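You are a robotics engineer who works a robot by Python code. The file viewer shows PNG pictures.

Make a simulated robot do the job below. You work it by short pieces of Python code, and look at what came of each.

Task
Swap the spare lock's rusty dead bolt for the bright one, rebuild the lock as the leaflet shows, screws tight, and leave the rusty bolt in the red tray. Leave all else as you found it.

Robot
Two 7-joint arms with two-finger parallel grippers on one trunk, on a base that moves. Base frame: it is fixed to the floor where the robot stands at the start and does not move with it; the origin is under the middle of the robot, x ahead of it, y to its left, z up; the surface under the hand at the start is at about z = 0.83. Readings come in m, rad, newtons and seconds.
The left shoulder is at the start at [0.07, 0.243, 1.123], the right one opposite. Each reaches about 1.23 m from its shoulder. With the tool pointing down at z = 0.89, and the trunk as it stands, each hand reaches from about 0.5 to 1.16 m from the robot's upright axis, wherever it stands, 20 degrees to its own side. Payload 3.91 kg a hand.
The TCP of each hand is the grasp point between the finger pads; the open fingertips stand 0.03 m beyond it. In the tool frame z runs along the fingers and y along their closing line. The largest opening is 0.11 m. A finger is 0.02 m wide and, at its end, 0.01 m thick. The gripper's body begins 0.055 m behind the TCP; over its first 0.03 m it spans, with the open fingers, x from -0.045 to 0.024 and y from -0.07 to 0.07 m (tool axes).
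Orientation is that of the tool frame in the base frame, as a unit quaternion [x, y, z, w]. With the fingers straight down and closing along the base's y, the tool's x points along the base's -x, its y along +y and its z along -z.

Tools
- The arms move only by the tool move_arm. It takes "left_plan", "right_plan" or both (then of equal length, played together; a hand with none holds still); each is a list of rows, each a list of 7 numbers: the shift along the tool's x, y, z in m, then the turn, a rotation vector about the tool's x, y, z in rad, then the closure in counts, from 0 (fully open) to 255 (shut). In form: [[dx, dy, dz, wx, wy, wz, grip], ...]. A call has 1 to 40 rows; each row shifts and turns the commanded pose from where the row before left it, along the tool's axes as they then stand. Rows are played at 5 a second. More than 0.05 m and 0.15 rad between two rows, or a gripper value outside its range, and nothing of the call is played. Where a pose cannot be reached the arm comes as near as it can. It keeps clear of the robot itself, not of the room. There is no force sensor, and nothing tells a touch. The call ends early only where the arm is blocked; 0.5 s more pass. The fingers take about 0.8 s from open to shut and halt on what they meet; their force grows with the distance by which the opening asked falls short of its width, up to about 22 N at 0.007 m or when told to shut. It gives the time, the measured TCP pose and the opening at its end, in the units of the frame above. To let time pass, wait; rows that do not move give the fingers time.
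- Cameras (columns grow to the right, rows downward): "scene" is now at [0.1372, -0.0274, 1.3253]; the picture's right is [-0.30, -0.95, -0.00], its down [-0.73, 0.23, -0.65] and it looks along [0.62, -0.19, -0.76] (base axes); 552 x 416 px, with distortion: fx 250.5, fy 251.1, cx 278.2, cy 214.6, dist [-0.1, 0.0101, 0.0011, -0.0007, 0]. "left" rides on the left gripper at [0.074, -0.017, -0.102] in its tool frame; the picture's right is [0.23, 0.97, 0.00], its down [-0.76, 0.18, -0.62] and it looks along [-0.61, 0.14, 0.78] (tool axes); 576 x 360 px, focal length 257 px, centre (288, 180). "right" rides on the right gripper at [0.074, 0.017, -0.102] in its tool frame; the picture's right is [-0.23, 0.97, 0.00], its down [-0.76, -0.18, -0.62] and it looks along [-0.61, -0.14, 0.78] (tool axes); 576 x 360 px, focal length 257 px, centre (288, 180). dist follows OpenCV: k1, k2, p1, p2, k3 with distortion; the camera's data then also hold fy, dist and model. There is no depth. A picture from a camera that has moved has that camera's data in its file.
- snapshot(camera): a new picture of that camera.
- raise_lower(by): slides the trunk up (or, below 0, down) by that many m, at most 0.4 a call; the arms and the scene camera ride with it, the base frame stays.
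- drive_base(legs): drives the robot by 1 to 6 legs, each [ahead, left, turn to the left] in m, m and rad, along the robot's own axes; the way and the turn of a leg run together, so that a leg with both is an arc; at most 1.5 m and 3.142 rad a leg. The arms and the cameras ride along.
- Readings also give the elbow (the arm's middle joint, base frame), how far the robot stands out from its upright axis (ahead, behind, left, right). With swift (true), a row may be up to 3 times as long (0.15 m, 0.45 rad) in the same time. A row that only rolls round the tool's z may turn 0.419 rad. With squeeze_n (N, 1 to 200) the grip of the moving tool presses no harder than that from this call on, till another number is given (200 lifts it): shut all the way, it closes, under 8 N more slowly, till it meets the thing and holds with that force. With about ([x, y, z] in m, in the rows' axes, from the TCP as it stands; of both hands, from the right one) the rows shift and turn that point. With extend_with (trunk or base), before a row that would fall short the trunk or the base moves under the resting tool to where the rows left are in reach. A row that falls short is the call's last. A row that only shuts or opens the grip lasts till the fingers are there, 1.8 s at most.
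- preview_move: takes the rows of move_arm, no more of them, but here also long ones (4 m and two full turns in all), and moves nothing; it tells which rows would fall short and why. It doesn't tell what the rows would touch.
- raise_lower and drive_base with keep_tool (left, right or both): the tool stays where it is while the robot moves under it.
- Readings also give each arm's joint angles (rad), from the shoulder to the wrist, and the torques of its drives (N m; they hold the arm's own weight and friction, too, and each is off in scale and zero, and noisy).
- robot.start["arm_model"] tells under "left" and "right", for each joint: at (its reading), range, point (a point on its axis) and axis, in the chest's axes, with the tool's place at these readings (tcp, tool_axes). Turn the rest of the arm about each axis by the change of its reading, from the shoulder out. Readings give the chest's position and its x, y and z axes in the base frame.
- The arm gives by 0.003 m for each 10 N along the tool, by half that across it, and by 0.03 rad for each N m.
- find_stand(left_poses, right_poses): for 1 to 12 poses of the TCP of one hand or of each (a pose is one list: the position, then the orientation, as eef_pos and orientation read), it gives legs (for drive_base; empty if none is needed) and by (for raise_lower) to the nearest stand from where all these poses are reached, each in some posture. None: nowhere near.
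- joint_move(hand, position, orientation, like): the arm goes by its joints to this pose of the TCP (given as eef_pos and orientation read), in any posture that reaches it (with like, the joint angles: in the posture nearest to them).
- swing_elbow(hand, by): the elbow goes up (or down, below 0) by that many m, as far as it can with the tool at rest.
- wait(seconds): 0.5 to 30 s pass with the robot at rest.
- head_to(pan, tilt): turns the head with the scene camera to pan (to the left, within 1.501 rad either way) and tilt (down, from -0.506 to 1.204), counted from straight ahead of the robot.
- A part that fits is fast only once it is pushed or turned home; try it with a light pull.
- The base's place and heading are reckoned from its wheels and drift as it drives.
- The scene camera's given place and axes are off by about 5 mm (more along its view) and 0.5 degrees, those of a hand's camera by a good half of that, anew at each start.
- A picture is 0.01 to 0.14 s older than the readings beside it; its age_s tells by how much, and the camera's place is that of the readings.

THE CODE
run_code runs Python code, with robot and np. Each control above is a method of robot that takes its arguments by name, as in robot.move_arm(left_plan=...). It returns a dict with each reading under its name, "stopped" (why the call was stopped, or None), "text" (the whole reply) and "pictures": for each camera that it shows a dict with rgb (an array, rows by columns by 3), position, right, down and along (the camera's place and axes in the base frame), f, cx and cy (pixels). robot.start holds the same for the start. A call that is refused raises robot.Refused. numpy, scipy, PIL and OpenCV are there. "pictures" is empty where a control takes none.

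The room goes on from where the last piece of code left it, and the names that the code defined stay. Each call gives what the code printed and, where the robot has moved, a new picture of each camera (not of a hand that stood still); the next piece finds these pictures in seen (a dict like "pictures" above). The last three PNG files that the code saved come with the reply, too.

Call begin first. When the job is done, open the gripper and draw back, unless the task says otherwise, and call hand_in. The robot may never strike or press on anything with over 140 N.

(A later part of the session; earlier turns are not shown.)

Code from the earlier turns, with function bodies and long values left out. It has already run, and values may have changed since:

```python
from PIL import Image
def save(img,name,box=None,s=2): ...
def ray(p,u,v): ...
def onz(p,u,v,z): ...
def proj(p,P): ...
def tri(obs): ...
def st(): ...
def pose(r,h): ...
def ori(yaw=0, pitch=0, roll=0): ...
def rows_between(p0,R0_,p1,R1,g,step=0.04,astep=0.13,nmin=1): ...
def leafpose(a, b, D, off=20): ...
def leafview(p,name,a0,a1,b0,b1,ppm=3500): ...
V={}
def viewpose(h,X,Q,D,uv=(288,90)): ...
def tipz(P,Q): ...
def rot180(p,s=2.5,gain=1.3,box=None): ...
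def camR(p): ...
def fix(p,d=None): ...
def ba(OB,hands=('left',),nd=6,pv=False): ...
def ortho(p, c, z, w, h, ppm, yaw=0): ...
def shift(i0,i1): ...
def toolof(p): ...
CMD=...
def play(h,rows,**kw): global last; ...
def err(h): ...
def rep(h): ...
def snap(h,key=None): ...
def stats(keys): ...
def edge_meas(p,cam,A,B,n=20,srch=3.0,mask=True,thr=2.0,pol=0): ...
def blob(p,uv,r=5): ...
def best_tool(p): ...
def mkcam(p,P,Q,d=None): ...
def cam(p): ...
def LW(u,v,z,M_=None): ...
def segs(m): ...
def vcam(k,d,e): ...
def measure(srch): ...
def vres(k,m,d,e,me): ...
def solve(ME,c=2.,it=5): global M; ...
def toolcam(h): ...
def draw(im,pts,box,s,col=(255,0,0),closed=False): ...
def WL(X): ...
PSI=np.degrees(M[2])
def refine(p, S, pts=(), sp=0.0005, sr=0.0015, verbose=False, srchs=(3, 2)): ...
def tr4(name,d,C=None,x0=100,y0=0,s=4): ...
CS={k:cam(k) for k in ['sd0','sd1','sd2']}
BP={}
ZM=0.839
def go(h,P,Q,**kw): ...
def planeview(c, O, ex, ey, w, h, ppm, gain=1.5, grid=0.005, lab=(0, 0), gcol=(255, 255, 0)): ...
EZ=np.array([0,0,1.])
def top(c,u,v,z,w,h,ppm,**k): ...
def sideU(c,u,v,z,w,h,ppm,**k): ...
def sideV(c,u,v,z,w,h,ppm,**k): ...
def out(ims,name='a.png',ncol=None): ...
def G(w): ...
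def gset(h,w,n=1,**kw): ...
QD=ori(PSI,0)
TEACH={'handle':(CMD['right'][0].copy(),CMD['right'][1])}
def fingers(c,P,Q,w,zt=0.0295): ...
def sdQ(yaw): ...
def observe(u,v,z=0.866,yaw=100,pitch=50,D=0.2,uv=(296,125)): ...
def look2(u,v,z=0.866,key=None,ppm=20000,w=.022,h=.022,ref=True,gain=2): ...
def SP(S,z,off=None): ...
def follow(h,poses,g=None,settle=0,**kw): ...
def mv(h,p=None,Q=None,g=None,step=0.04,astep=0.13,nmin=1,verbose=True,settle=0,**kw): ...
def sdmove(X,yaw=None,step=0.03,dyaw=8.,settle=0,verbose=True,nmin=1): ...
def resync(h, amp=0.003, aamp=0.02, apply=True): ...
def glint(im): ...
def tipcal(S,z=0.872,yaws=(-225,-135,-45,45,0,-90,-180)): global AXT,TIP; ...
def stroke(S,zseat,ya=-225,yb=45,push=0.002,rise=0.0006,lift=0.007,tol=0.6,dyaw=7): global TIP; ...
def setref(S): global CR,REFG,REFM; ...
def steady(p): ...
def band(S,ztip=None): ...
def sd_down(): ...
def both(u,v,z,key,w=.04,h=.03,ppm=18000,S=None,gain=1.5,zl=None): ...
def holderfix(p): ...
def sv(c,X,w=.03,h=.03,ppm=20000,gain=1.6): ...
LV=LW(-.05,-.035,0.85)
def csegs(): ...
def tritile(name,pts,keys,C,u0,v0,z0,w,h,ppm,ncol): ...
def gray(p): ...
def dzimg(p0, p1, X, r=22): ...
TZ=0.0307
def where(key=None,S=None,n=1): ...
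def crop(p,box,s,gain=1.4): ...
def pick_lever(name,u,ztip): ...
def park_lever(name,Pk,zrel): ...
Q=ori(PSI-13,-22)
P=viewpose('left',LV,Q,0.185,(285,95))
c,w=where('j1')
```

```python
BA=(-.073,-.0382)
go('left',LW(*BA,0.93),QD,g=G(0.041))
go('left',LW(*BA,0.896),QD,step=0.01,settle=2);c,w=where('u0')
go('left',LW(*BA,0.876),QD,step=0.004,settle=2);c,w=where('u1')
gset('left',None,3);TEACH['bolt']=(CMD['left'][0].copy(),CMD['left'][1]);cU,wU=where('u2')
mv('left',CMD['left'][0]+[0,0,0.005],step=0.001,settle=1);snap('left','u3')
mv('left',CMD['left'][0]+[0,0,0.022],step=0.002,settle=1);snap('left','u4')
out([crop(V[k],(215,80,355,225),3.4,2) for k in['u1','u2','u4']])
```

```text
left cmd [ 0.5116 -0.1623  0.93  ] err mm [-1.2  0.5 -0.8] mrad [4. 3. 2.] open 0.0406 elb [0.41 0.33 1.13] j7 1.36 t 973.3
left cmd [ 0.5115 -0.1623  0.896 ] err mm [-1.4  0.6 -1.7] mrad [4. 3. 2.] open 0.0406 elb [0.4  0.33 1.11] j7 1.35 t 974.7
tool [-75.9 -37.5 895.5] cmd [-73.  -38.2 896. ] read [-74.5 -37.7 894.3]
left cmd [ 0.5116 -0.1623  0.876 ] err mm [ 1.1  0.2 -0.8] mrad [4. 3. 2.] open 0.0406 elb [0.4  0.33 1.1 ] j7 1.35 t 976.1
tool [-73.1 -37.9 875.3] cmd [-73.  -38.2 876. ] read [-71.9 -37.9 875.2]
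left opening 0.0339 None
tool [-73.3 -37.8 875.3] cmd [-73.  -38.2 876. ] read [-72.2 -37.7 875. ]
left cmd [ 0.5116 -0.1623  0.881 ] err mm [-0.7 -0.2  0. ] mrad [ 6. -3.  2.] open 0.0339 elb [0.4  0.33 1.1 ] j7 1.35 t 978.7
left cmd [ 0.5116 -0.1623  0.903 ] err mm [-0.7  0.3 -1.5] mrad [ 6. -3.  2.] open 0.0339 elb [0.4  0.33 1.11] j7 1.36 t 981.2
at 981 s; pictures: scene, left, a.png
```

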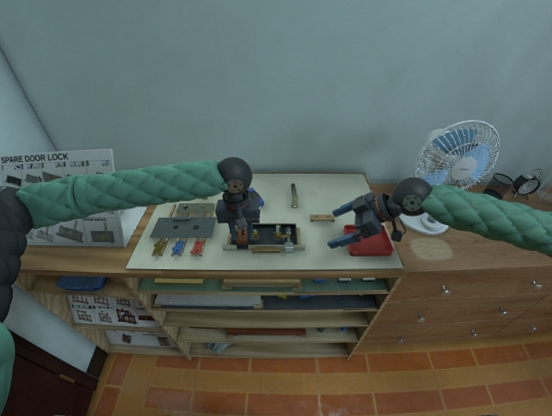

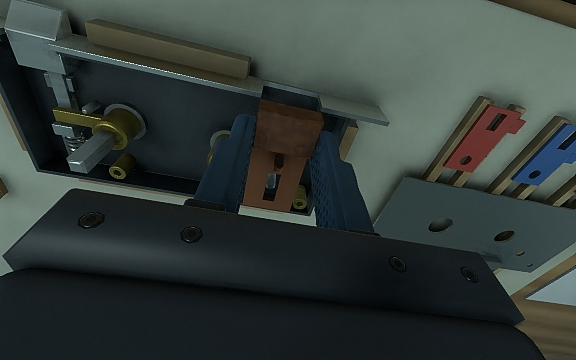

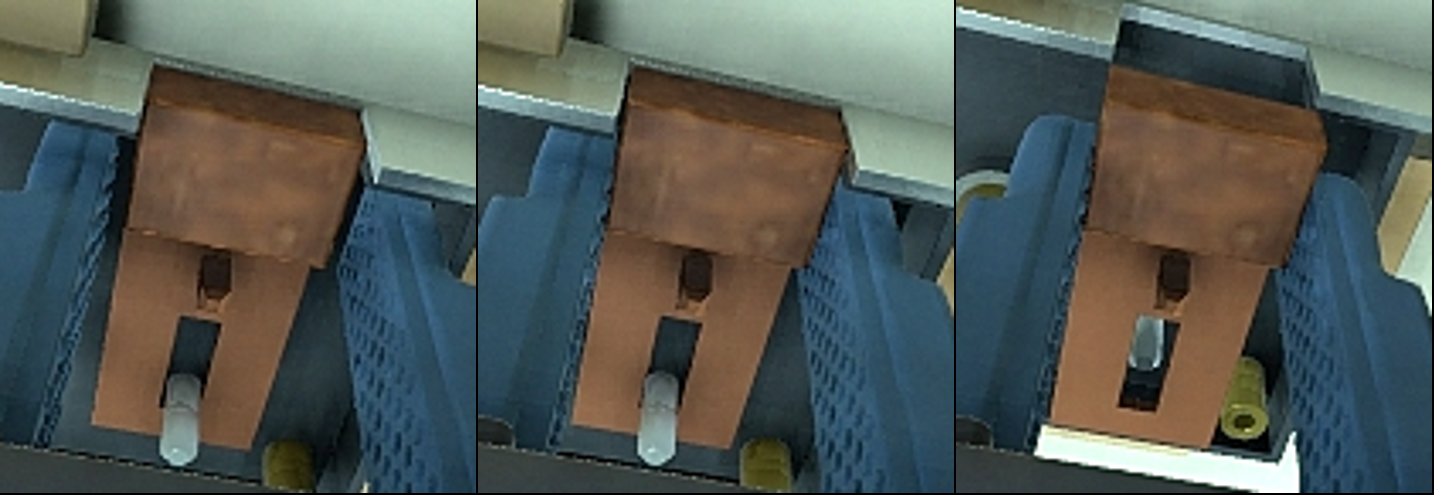

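```python
mv('left',LW(*BA,0.96),QD,step=0.015)
go('right',CMD['right'][0]+[0,0,0.05],CMD['right'][1])
Q=ori(PSI+20,35);go('right',[0.33,-0.66,1.0],Q,settle=1);snap('right','tr0')
TP=(-.075,-.42)
go('left',LW(*TP,0.96),QD,step=0.035,settle=1);snap('left','tr1')
out([top(cam('tr0'),-.06,-.42,.842,.2,.18,3500,grid=.01),top(cam('tr1'),-.06,-.42,.842,.2,.18,3500,grid=.01)])
```

```text
left cmd [ 0.5116 -0.1623  0.96  ] err mm [ 0.  -0.8 -0.4] mrad [ 6. -5.  2.] open 0.0339 elb [0.41 0.33 1.14] j7 1.37 t 982.4
right cmd [ 0.462  -0.4307  1.0012] err mm [-0.5 -0.7  0.9] mrad [0. 0. 5.] open 0.1097 elb [ 0.1  -0.96  1.14] j7 -0.35 t 983.2
Traceback (most recent call last):
  File "code100", line 4, in <module>
    Q=ori(PSI+20,35);go('right',[0.33,-0.66,1.0],Q,settle=1);snap('right','tr0')
                     ~~^^^^^^^^^^^^^^^^^^^^^^^^^^^^^^^^^^^^^
  File "code27", line 5, in go
    if not pv.startswith('every'): raise RuntimeError(pv)
                                   ^^^^^^^^^^^^^^^^^^^^^^
RuntimeError: right hand would fall short: row 8 (row 8: joint 4 at its end (1 is at the shoulder); short by 0.02 m and 0.07 rad; the last pose is in reach with the trunk moved by 0.05 m; with extend_with the robot looks for a place from which the rows are in reach)
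at 983 s; pictures: scene, right, left
```

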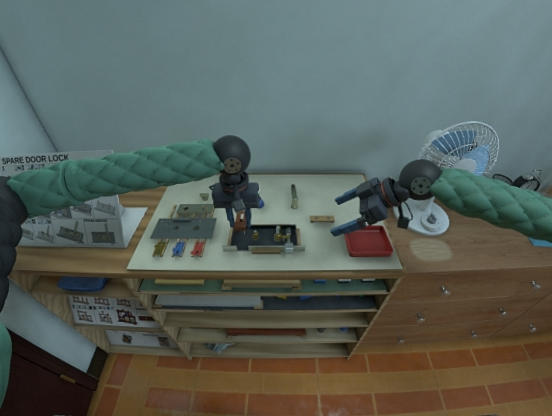

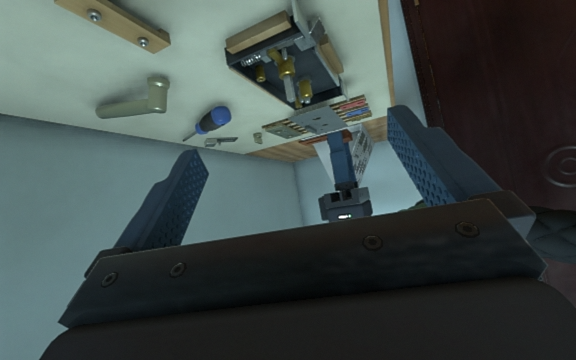

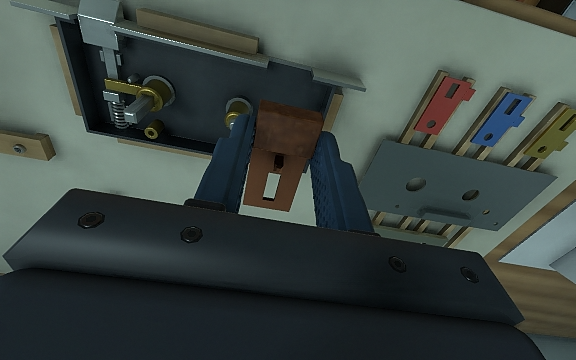

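```python
go('right',[0.39,-0.55,1.02],ori(PSI+50,15))
go('right',[0.32,-0.72,1.01],ori(PSI+30,0),settle=1);snap('right','tr0')
TP=(-.075,-.42)
go('left',LW(*TP,0.96),QD,step=0.035,settle=1);snap('left','tr1')
out([top(cam('tr0'),-.06,-.42,.842,.2,.18,3500,grid=.01),top(cam('tr1'),-.06,-.42,.842,.2,.18,3500,grid=.01)])
```

```text
right cmd [ 0.39 -0.55  1.02] err mm [-0.7 -0.9 -0.7] mrad [ 4. -1. -4.] open 0.1097 elb [ 0.04 -0.98  1.19] j7 0.21 t 985.0
right cmd [ 0.32 -0.72  1.01] err mm [-0.2 -0.4 -0.1] mrad [-3.  1. -2.] open 0.1097 elb [-0.11 -0.99  1.23] j7 0.23 t 986.7
left cmd [ 0.4746 -0.5423  0.96  ] err mm [ 0.3 -0.4 -1.6] mrad [ 4. -3.  2.] open 0.0339 elb [ 0.5  -0.04  1.13] j7 1.61 t 989.6
at 990 s; pictures: scene, right, left, a.png
```

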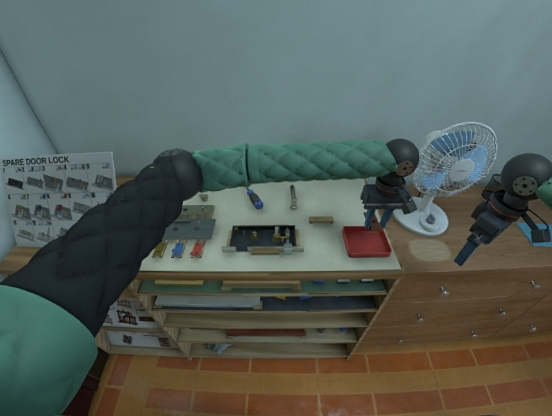

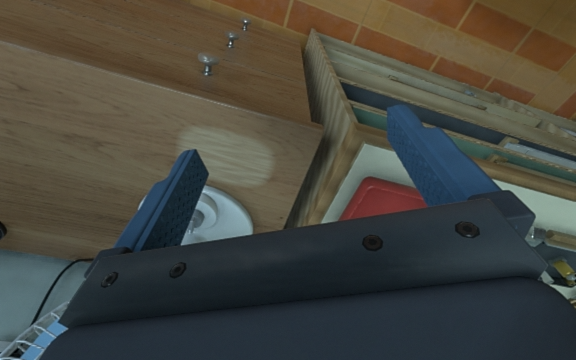

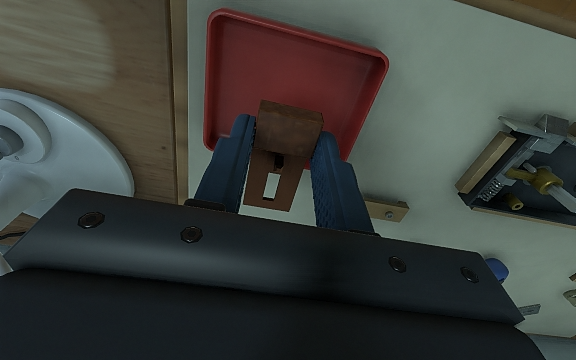

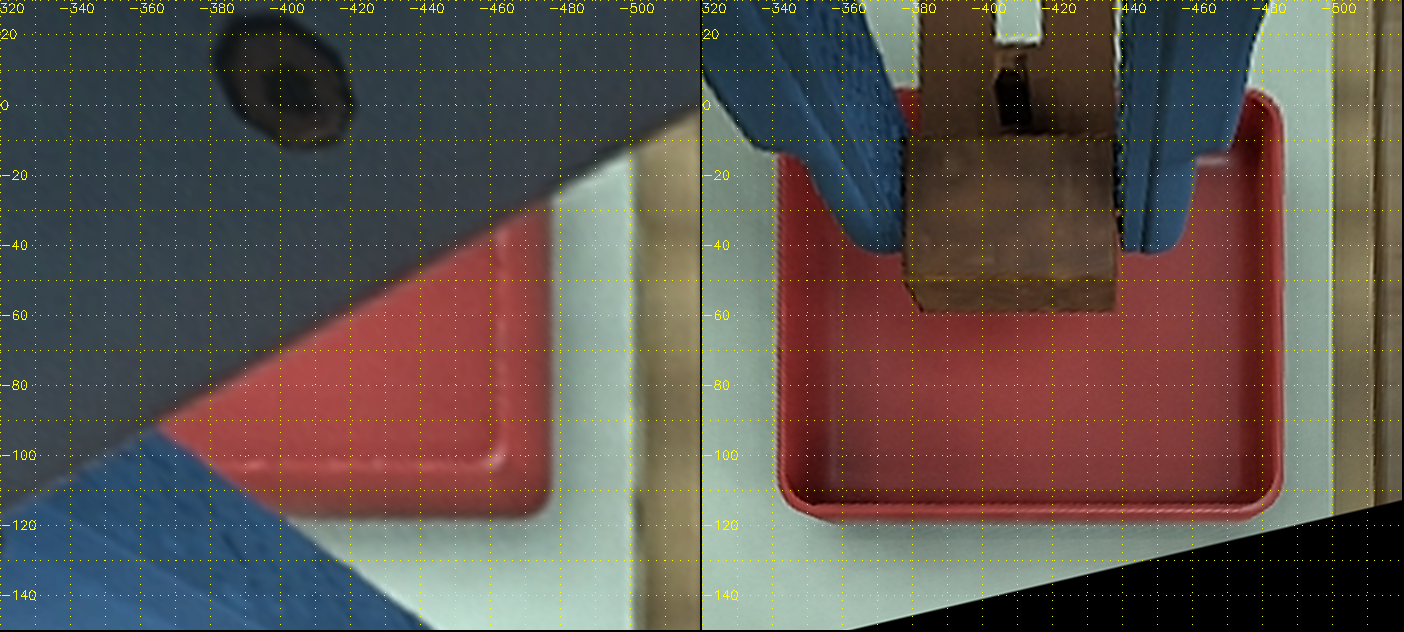

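```python
TP=(-.085,-.415)
go('left',LW(*TP,0.93),QD)
go('left',LW(*TP,0.881),QD,step=0.008,settle=1)
go('left',LW(*TP,0.8755),QD,step=0.0015,settle=2);snap('left','tr2')
gset('left',0.046,2);snap('left','tr3')
mv('left',LW(*TP,0.97),QD,step=0.02)
out([crop(V[k],(215,80,355,225),3.4,1.6) for k in['tr2','tr3']])
```

```text
left cmd [ 0.4652 -0.5364  0.93  ] err mm [ 1.7  1.3 -1.9] mrad [ 6. -3.  2.] open 0.0339 elb [ 0.49 -0.03  1.11] j7 1.62 t 990.3
left cmd [ 0.4652 -0.5364  0.881 ] err mm [-2.1  0.8 -1.4] mrad [ 6. -5.  2.] open 0.0339 elb [ 0.48 -0.03  1.08] j7 1.61 t 992.2
left cmd [ 0.4652 -0.5364  0.8755] err mm [-0.6 -0.4 -0. ] mrad [ 6. -5.  2.] open 0.0339 elb [ 0.48 -0.03  1.08] j7 1.61 t 993.4
left opening 0.0459 None
left cmd [ 0.4651 -0.5364  0.97  ] err mm [ 1.5 -0.4 -1.1] mrad [ 8. -5.  2.] open 0.0459 elb [ 0.5  -0.03  1.13] j7 1.63 t 995.6
at 996 s; pictures: scene, left, a.png
```

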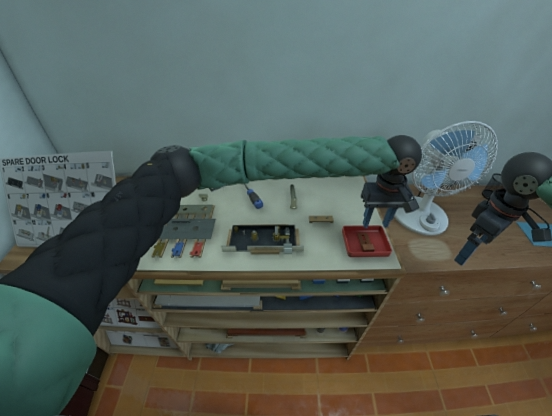

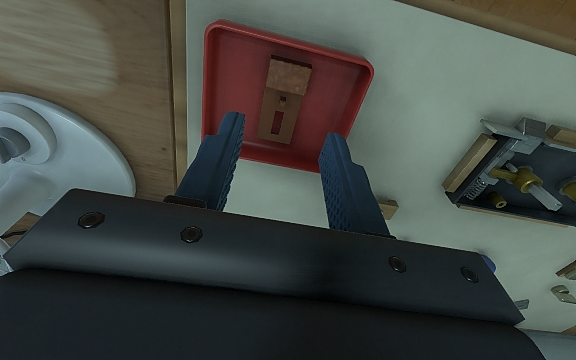

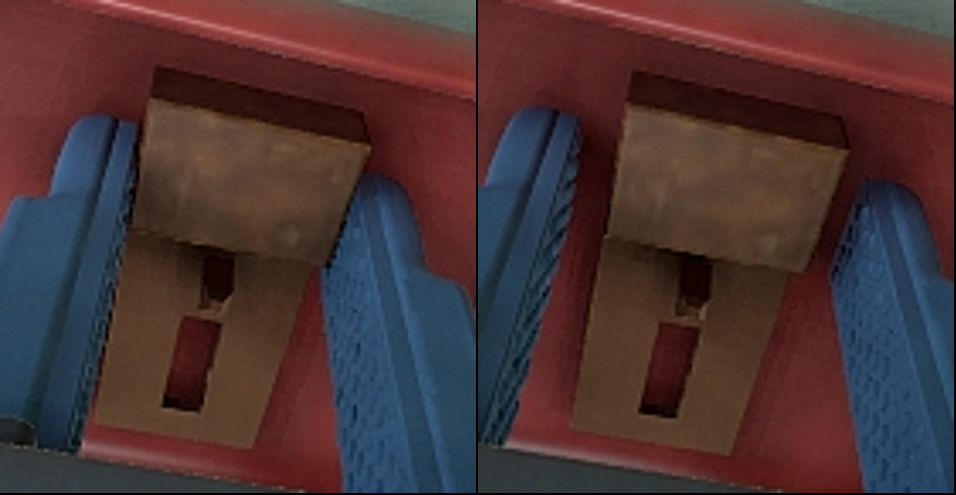

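```python
for k,pts in dict(sd0=[(600,728),(600,768)],sd1=[(1300,443),(1300,520)],sd2=[(215,100),(120,100)],b1=[(1300,400),(1300,515)]).items():
    print(k,[(WL(onz(CS[k],100+x/4,y/4,0.837))*1000).round(0) for x,y in pts])
go('left',LW(0.1,-.1,0.98),ori(PSI+30,0),g=G(0.048))
resync('left')
Fb=(BP['h1']+BP['h2'])/2;Tb=(BP['t1']+BP['t2'])/2;db=(Tb-Fb);db[2]=0;db/=np.linalg.norm(db);yb=np.degrees(np.arctan2(db[1],db[0]));print(yb)
GB=Fb+db*0.0193;GB[2]=ZM+0.0332
for y in[yb,yb-180]:
    Q=ori(y,0)
    print(y,[round(WL(GB+Q.apply(q))[0],3) for q in[(-.045,.07,-.06),(-.045,-.07,-.06),(.024,.07,-.06),(.024,-.07,-.06),(.1,-.04,-.11),(.1,0.005,-.11)]])
    print(robot.preview_move(left_plan=rows_between(*CMD['left'],GB,Q,0))['text'])
```

```text
sd0 [array([310., -48., 837.]), array([325., -44., 837.])]
sd1 [array([310.,  25., 837.]), array([329.,  13., 837.])]
sd2 [array([310., -79., 837.]), array([330., -76., 837.])]
b1 [array([311., 157., 837.]), array([330., 147., 837.])]
left cmd [ 0.6783 -0.2397  0.98  ] err mm [ 0.3  2.3 -0.1] mrad [ 1.  6. -3.] open 0.0478 elb [0.46 0.22 1.14] j7 1.65 t 998.1
left resync [-0.4  0.5 -0.1  1.4 -0.6 -0.5] sd [0.8 0.5 0.8 2.8 3.  1.9]
122.74138391816133
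122.74138391816133 [np.float64(0.164), np.float64(0.274), np.float64(0.206), np.float64(0.316), np.float64(0.34), np.float64(0.304)]
every row is in reach
-57.25861608183867 [np.float64(0.329), np.float64(0.219), np.float64(0.287), np.float64(0.177), np.float64(0.153), np.float64(0.189)]
every row is in reach
at 1004 s; pictures: scene, left
```

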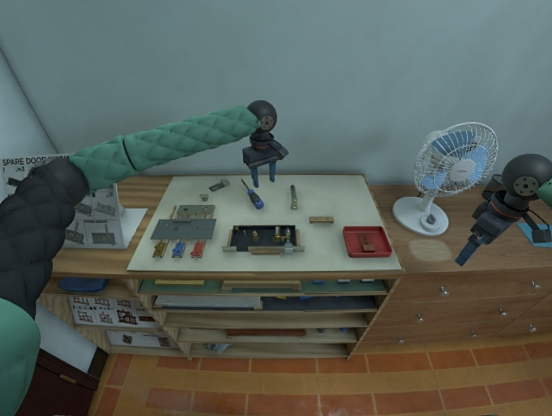

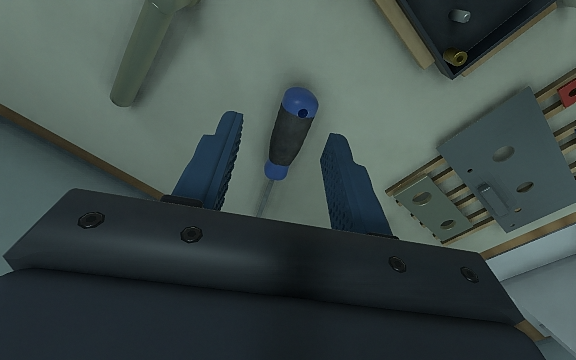

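```python
QB=ori(yb-180,0)
go('left',GB+[-0.01,0,0.08],QB)
go('left',GB+[0,0,0.025],QB,step=0.012,settle=2)
c=cam(snap('left','n0'))
eb=np.cross(EZ,db)
O=Fb+db*0.039
out([planeview(c,np.r_[O[:2],ZM+0.003],-eb,db,.06,.1,8000,lab=(0,.039,-1)),planeview(c,np.r_[O[:2],ZM+0.013],-eb,db,.06,.1,8000,lab=(0,.039,-1))])
```

```text
left cmd [ 0.8299 -0.0804  0.9522] err mm [ 0.5 -0.3 -1.8] mrad [-1.  3.  3.] open 0.0478 elb [0.45 0.26 1.16] j7 -0.18 t 1007.1
left cmd [ 0.8399 -0.0804  0.8972] err mm [1.1 0.2 0.1] mrad [ 1. -1.  3.] open 0.0478 elb [0.45 0.25 1.14] j7 -0.21 t 1008.7
at 1009 s; pictures: scene, left, a.png
```

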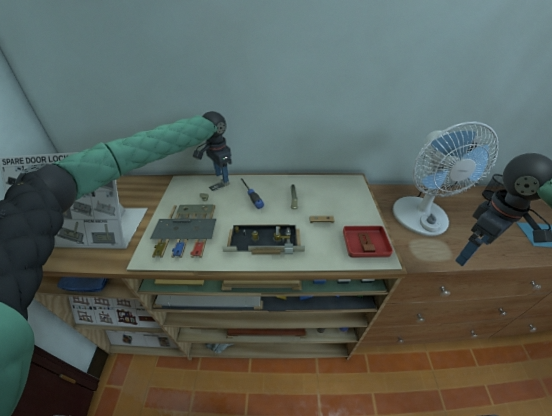

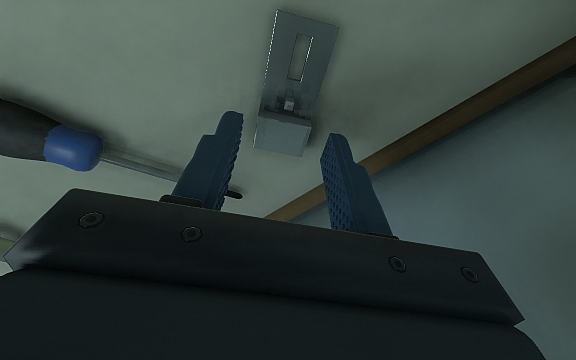

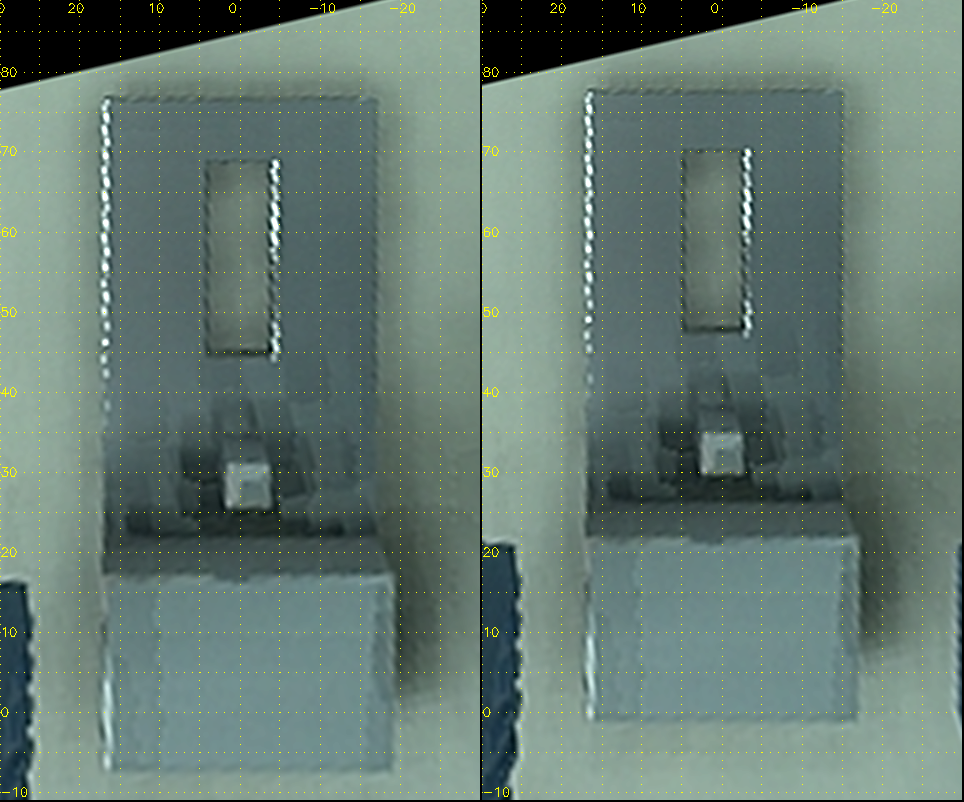

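```python
go('left',GB,QB,step=0.005,settle=2);snap('left','n1')
gset('left',None,3);snap('left','n2')
mv('left',GB+[0,0,0.012],step=0.003,settle=1);snap('left','n3')
mv('left',GB+[-0.01,0,0.1],step=0.02)
QI=ori(PSI-180,0)
go('left',LW(0.08,-.03,0.97),ori(PSI-120,0))
go('left',LW(*BA,0.96),QI)
go('left',LW(*BA,0.905),QI,step=0.012,settle=2);c,w=where('n4')
def toolview(p,x,y,z,w,h,ppm,gain=1.8,grid=.002):
    # plane z=const of the tool frame; picture up = +x, right = +y
    c=toolcam(p['hand']);c['rgb']=p['rgb']
    return planeview(c,np.array([x,y,z]),np.array([0,1.,0]),np.array([1.,0,0]),w,h,ppm,lab=(y,x,1),gain=gain,grid=grid)
out([toolview(V['n2'],.02,0,.0302,.05,.09,9000,grid=.005),toolview(V['n4'],.02,0,.0302,.05,.09,9000,grid=.005),toolview(V['n4'],.02,0,.0202,.05,.09,9000,grid=.005)])
```

```text
left cmd [ 0.8399 -0.0804  0.8722] err mm [1.  0.5 0.2] mrad [ 1. -1.  3.] open 0.0478 elb [0.45 0.25 1.13] j7 -0.22 t 1010.2
left opening 0.0338 None
left cmd [ 0.8399 -0.0804  0.8842] err mm [ 0.3 -0.8  0.9] mrad [ 1. -1.  1.] open 0.0338 elb [0.45 0.25 1.13] j7 -0.22 t 1012.9
left cmd [ 0.8299 -0.0805  0.9722] err mm [1.3 0.6 0.3] mrad [1. 2. 1.] open 0.0338 elb [0.46 0.26 1.17] j7 -0.18 t 1014.5
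left cmd [ 0.6647 -0.1681  0.97  ] err mm [ 0.2 -1.5  1.3] mrad [-3.  1. -2.] open 0.0338 elb [0.44 0.29 1.17] j7 -0.99 t 1016.9
left cmd [ 0.5115 -0.1623  0.96  ] err mm [-0.8 -1.7 -0. ] mrad [ 4. -2. -1.] open 0.0338 elb [0.41 0.33 1.17] j7 -1.77 t 1019.1
left cmd [ 0.5115 -0.1623  0.905 ] err mm [ 0.5 -1.4  0.1] mrad [ 2. -0.  3.] open 0.0338 elb [0.41 0.33 1.14] j7 -1.78 t 1020.5
tool [-73.  -39.4 904.7] cmd [-73.  -38.2 905. ] read [-72.5 -39.6 905.1]
at 1021 s; pictures: scene, left, a.png
```

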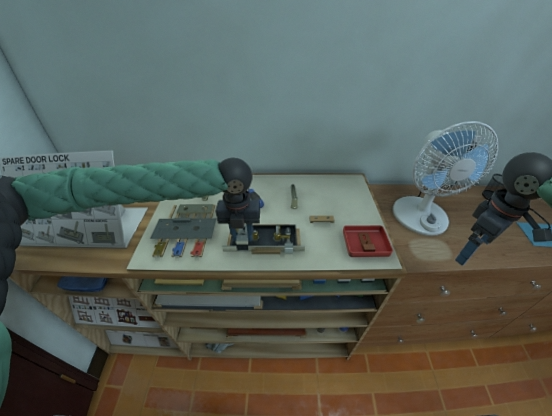

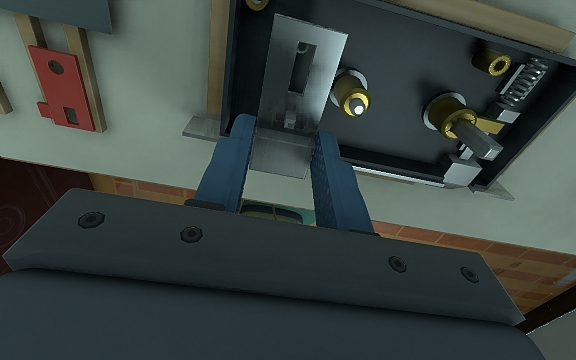

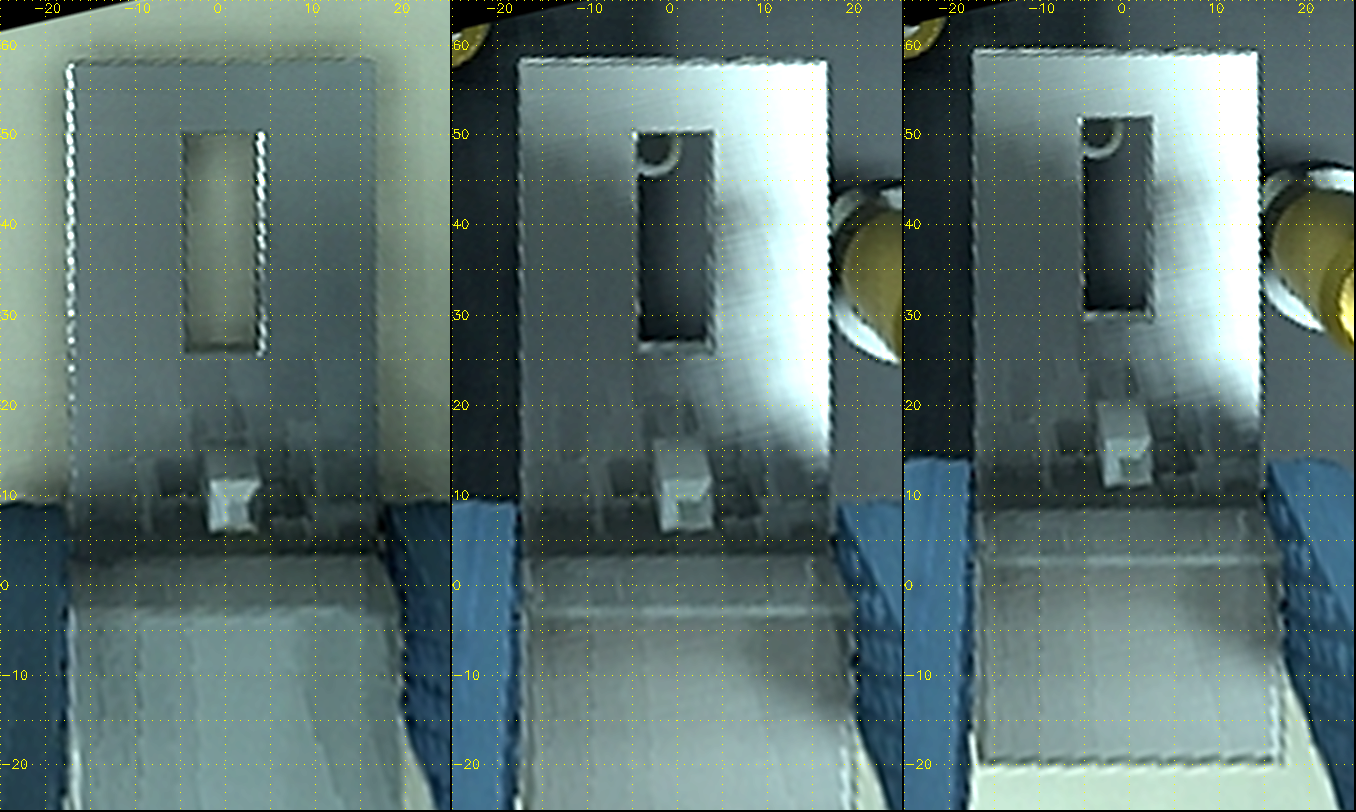

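```python
def servo(u,v,z,Q,key=None,n=3,tol=0.35,S=None,step=0.003):
    tgt=np.array([u,v,z]);cmd=WL(CMD['left'][0]);off=servo.off
    for i in range(n):
        mv('left',LW(*(tgt+off)),Q,step=step,settle=2,verbose=False)
        c,w=where(key,S);e=tgt-w/1000
        if np.abs(e[:2]).max()*1000<tol: break
        off=off+0.8*e*np.array([1,1,0])
    servo.off=off;return c
servo.off=np.array([0,0.001,0])
c=servo(-.0724,-.0382,0.897,QI,'n5')
out([toolview(V['n5'],.02,0,.0302,.05,.09,9000,grid=.005),toolview(V['n5'],.045,0,.035,.025,.03,25000,gain=2.5),top(c,-.09,-.038,.859,.06,.03,9000)])
```

```text
tool [-72.3 -38.  896.8] cmd [-72.4 -37.2 897. ] read [-72.  -37.7 897.1]
at 1022 s; pictures: scene, left, a.png
```

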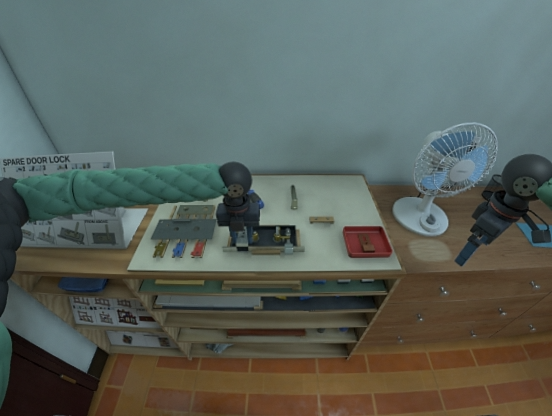

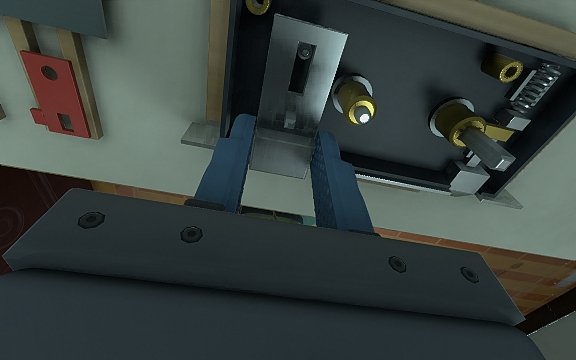

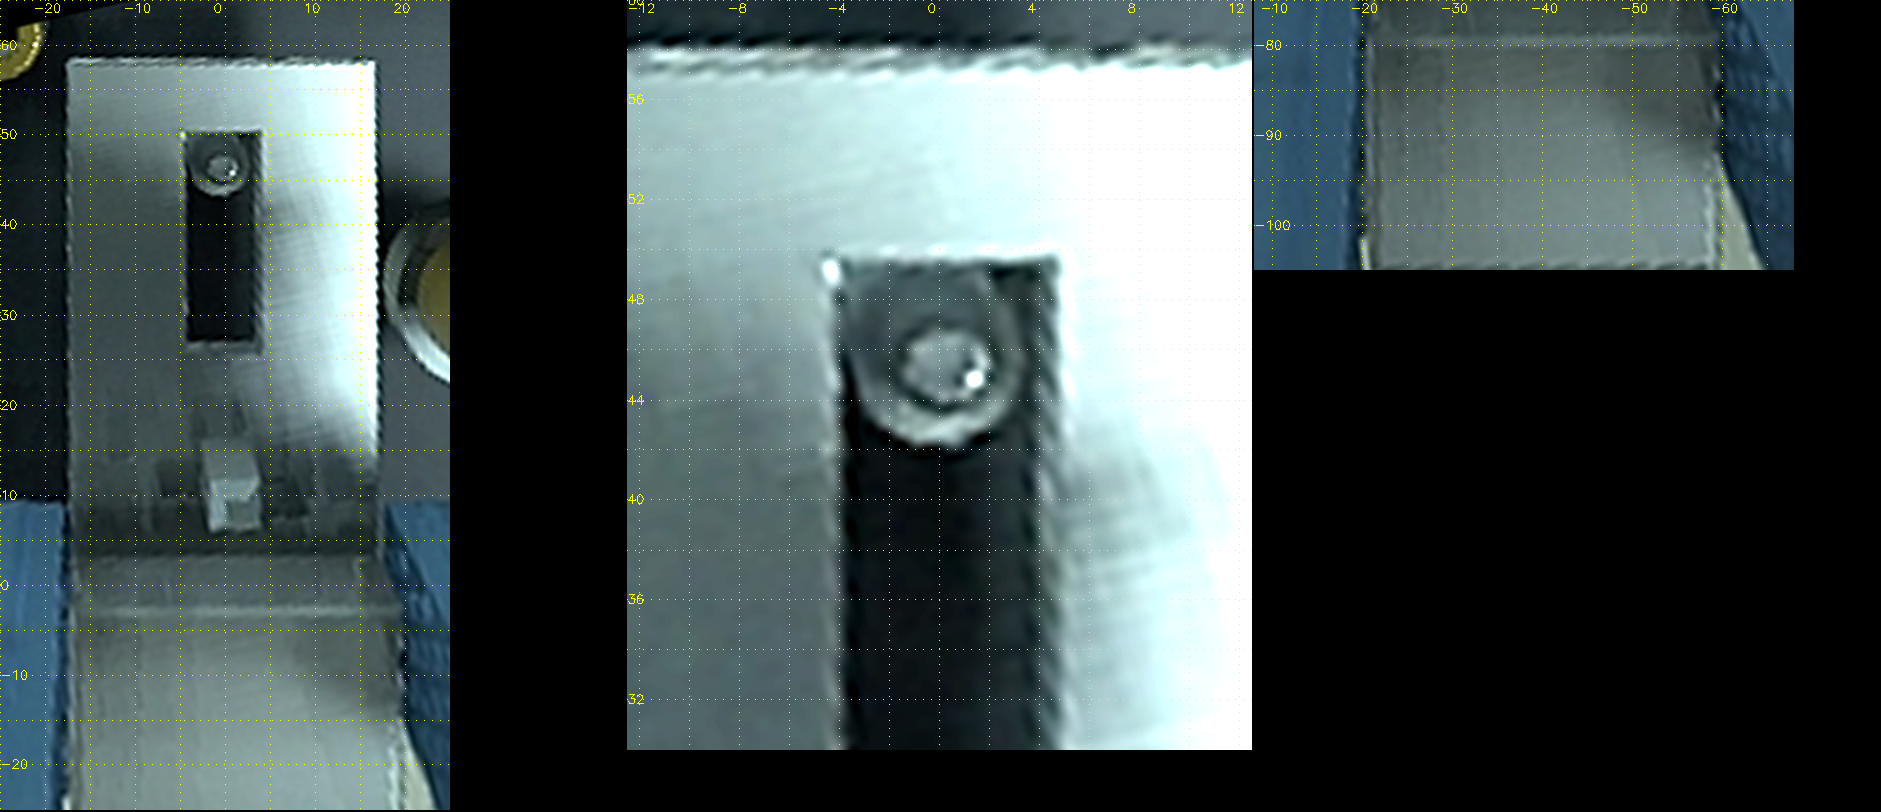

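```python
c,w=where('n6')
Image.fromarray(crop(V['n6'],(0,0,576,360),2,1.4)).save('a.png')
out([top(c,-.055,-.038,.862,.11,.06,8000)],'b.png')
```

```text
tool [-72.3 -38.  896.8] cmd [-72.4 -37.2 897. ] read [-72.  -37.7 897.1]
at 1022 s; pictures: a.png, b.png
```

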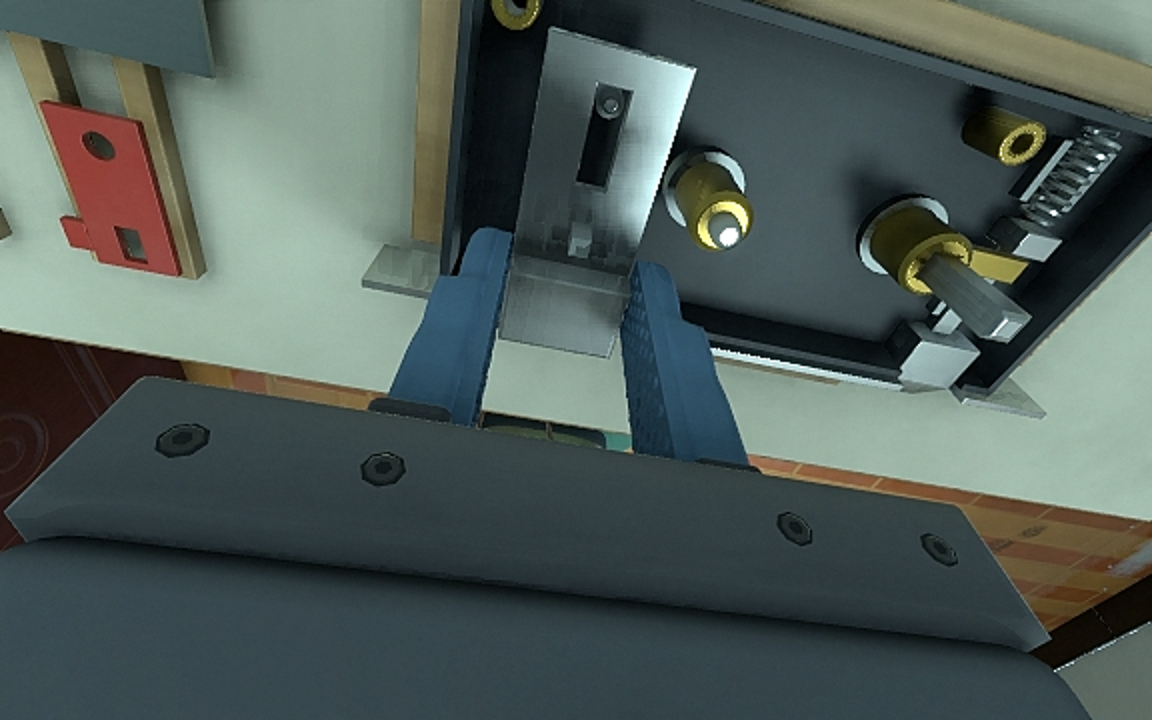

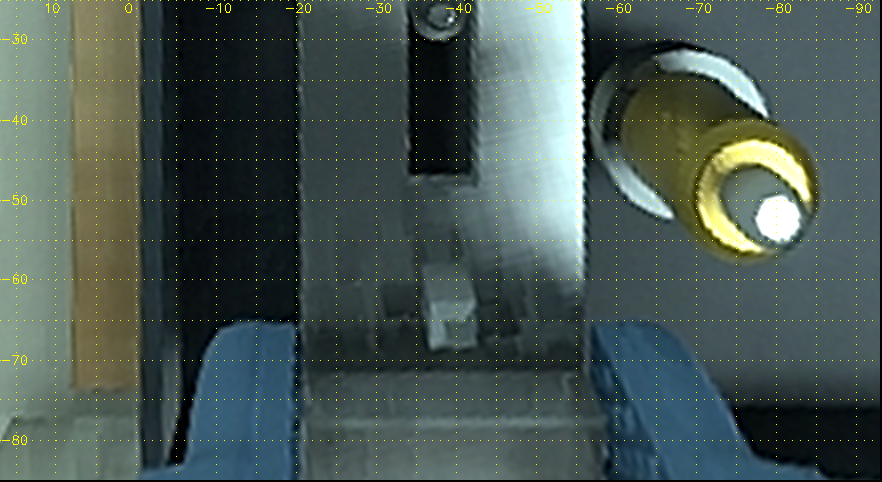

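```python
mv('left',LW(-.0726,-.0372,0.890),QI,step=0.0015,settle=2)
c,w=where('n7')
out([crop(V['n6'],(200,0,400,200),3,1.5),crop(V['n7'],(200,0,400,200),3,1.5)],'a.png')
```

```text
left cmd [ 0.512  -0.1613  0.89  ] err mm [-1.7  0.9  1.6] mrad [-0. -2. -1.] open 0.0338 elb [0.41 0.33 1.14] j7 -1.78 t 1023.1
tool [-73.2 -37.8 890.5] cmd [-72.6 -37.2 890. ] read [-74.5 -36.4 891.6]
at 1023 s; pictures: scene, left, a.png
```

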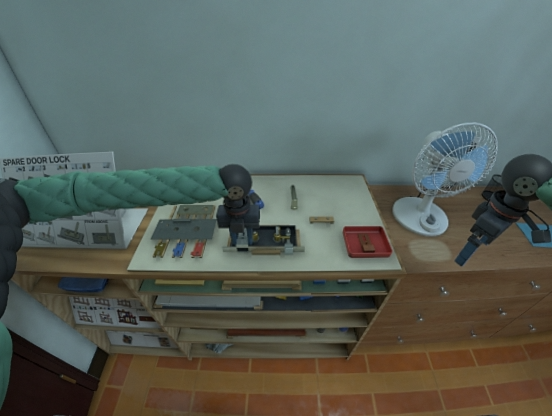

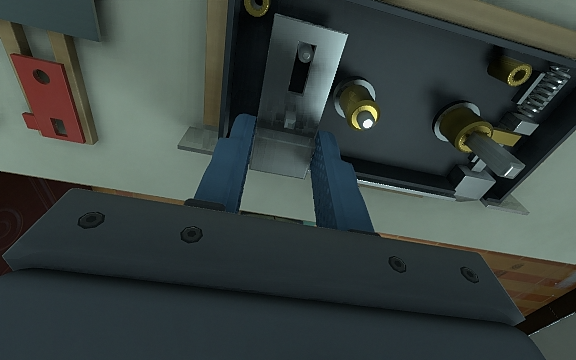

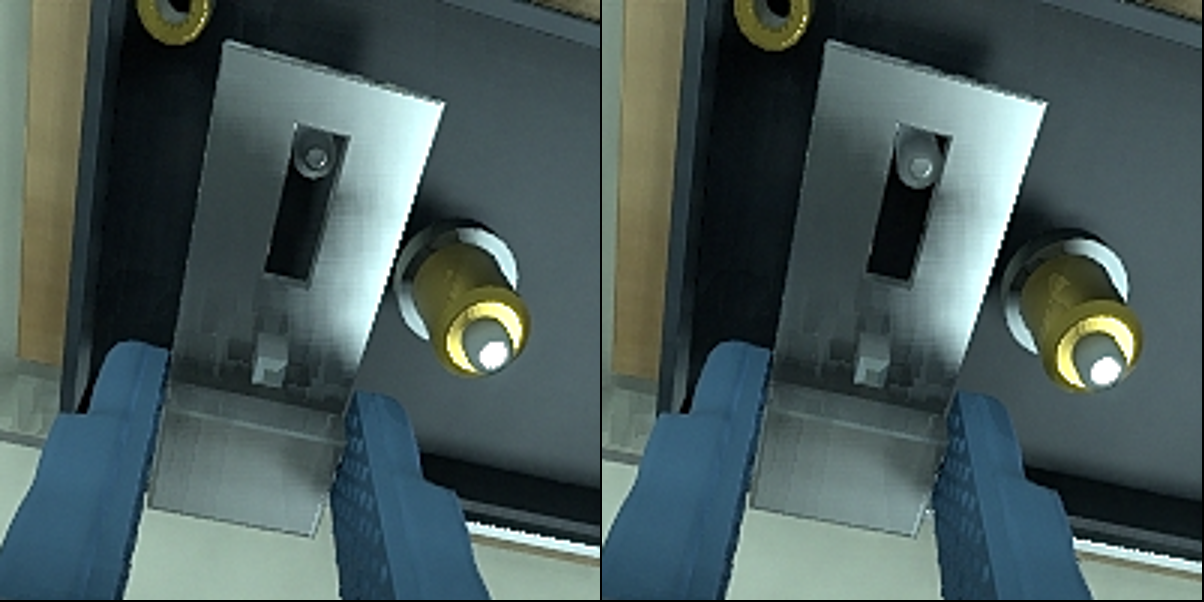

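```python
mv('left',LW(-.0726,-.0373,0.884),QI,step=0.0015,settle=2)
c,w=where('n8')
out([crop(V['n7'],(200,0,400,200),3,1.5),crop(V['n8'],(200,0,400,200),3,1.5)],'a.png')
```

```text
left cmd [ 0.512  -0.1614  0.884 ] err mm [0.4 0.3 0.5] mrad [-0. -2. -1.] open 0.0338 elb [0.41 0.33 1.14] j7 -1.78 t 1024.6
tool [-72.3 -37.7 884.8] cmd [-72.6 -37.3 884. ] read [-72.3 -36.9 884.5]
at 1025 s; pictures: scene, left, a.png
```

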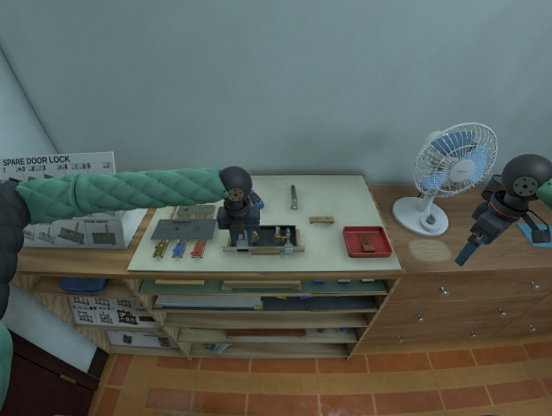

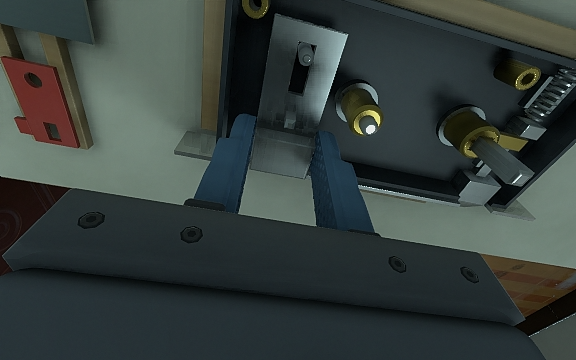

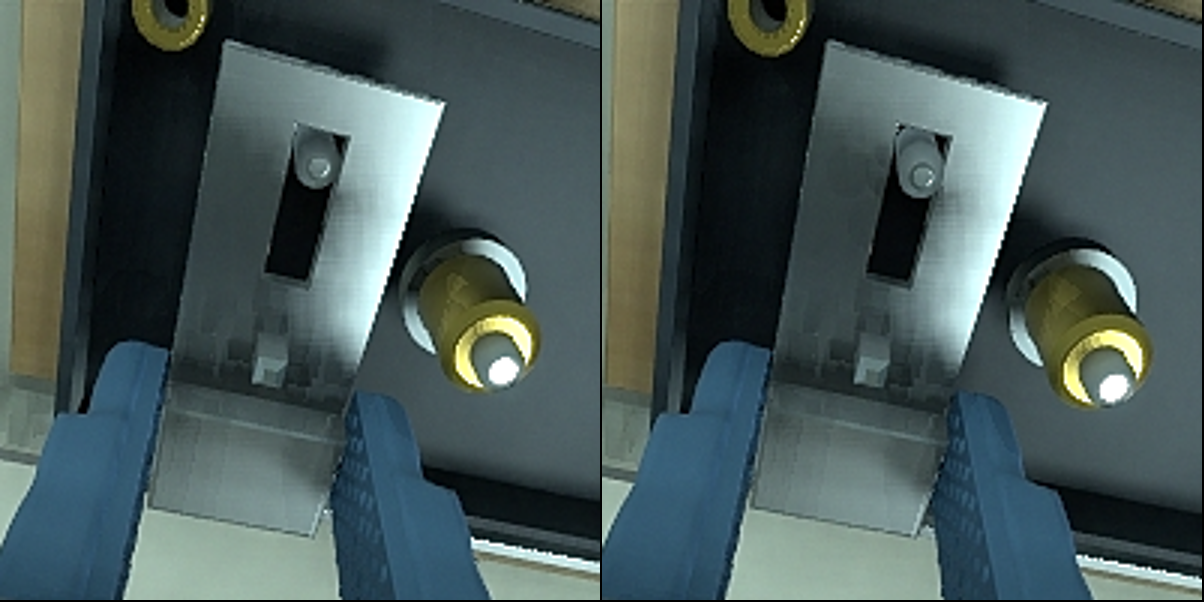

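```python
mv('left',LW(-.0728,-.0375,0.878),QI,step=0.0015,settle=2)
c,w=where('n9')
out([crop(V['n8'],(200,0,400,200),3,1.5),crop(V['n9'],(200,0,400,200),3,1.5)],'a.png')
print(WL(TEACH['bolt'][0])*1000)
```

```text
left cmd [ 0.5118 -0.1616  0.878 ] err mm [ 0.3 -0.8  1.3] mrad [ 2. -2.  1.] open 0.0338 elb [0.41 0.33 1.13] j7 -1.78 t 1026.1
tool [-72.6 -38.4 878.2] cmd [-72.8 -37.5 878. ] read [-72.5 -38.3 879.3]
[-72.956  -38.2055 875.9707]
at 1026 s; pictures: scene, left, a.png
```

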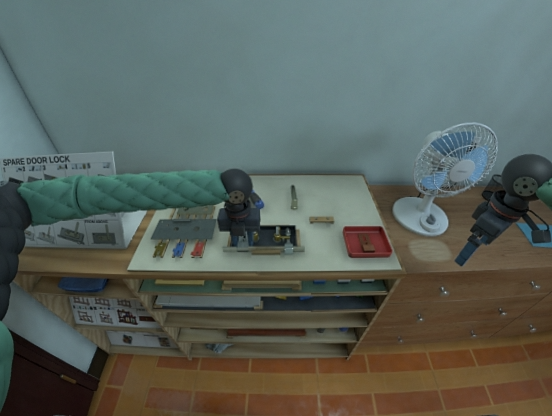

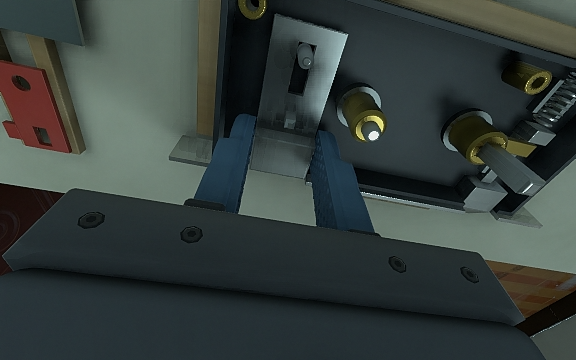

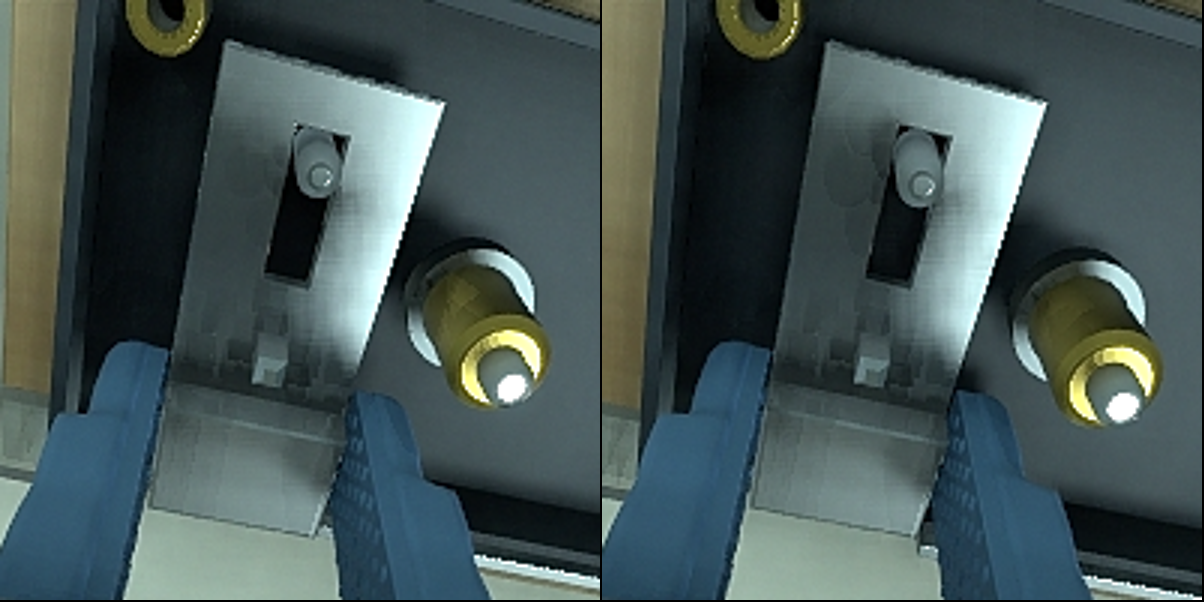

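```python
mv('left',LW(-.0729,-.0375,0.8750),QI,step=0.001,settle=2)
c,w=where('n10')
gset('left',0.041,2)
c,w=where('n11')
out([crop(V['n10'],(200,0,400,200),3,1.5),crop(V['n11'],(200,0,400,200),3,1.5)],'a.png')
```

```text
left cmd [ 0.5117 -0.1616  0.875 ] err mm [-0.6 -0.   0.2] mrad [ 2. -2.  1.] open 0.0338 elb [0.41 0.33 1.13] j7 -1.78 t 1027.4
tool [-72.8 -38.1 875.4] cmd [-72.9 -37.5 875. ] read [-73.6 -37.6 875.2]
left opening 0.041 None
tool [-72.8 -38.  875.2] cmd [-72.9 -37.5 875. ] read [-73.6 -37.5 875. ]
at 1028 s; pictures: scene, left, a.png
```

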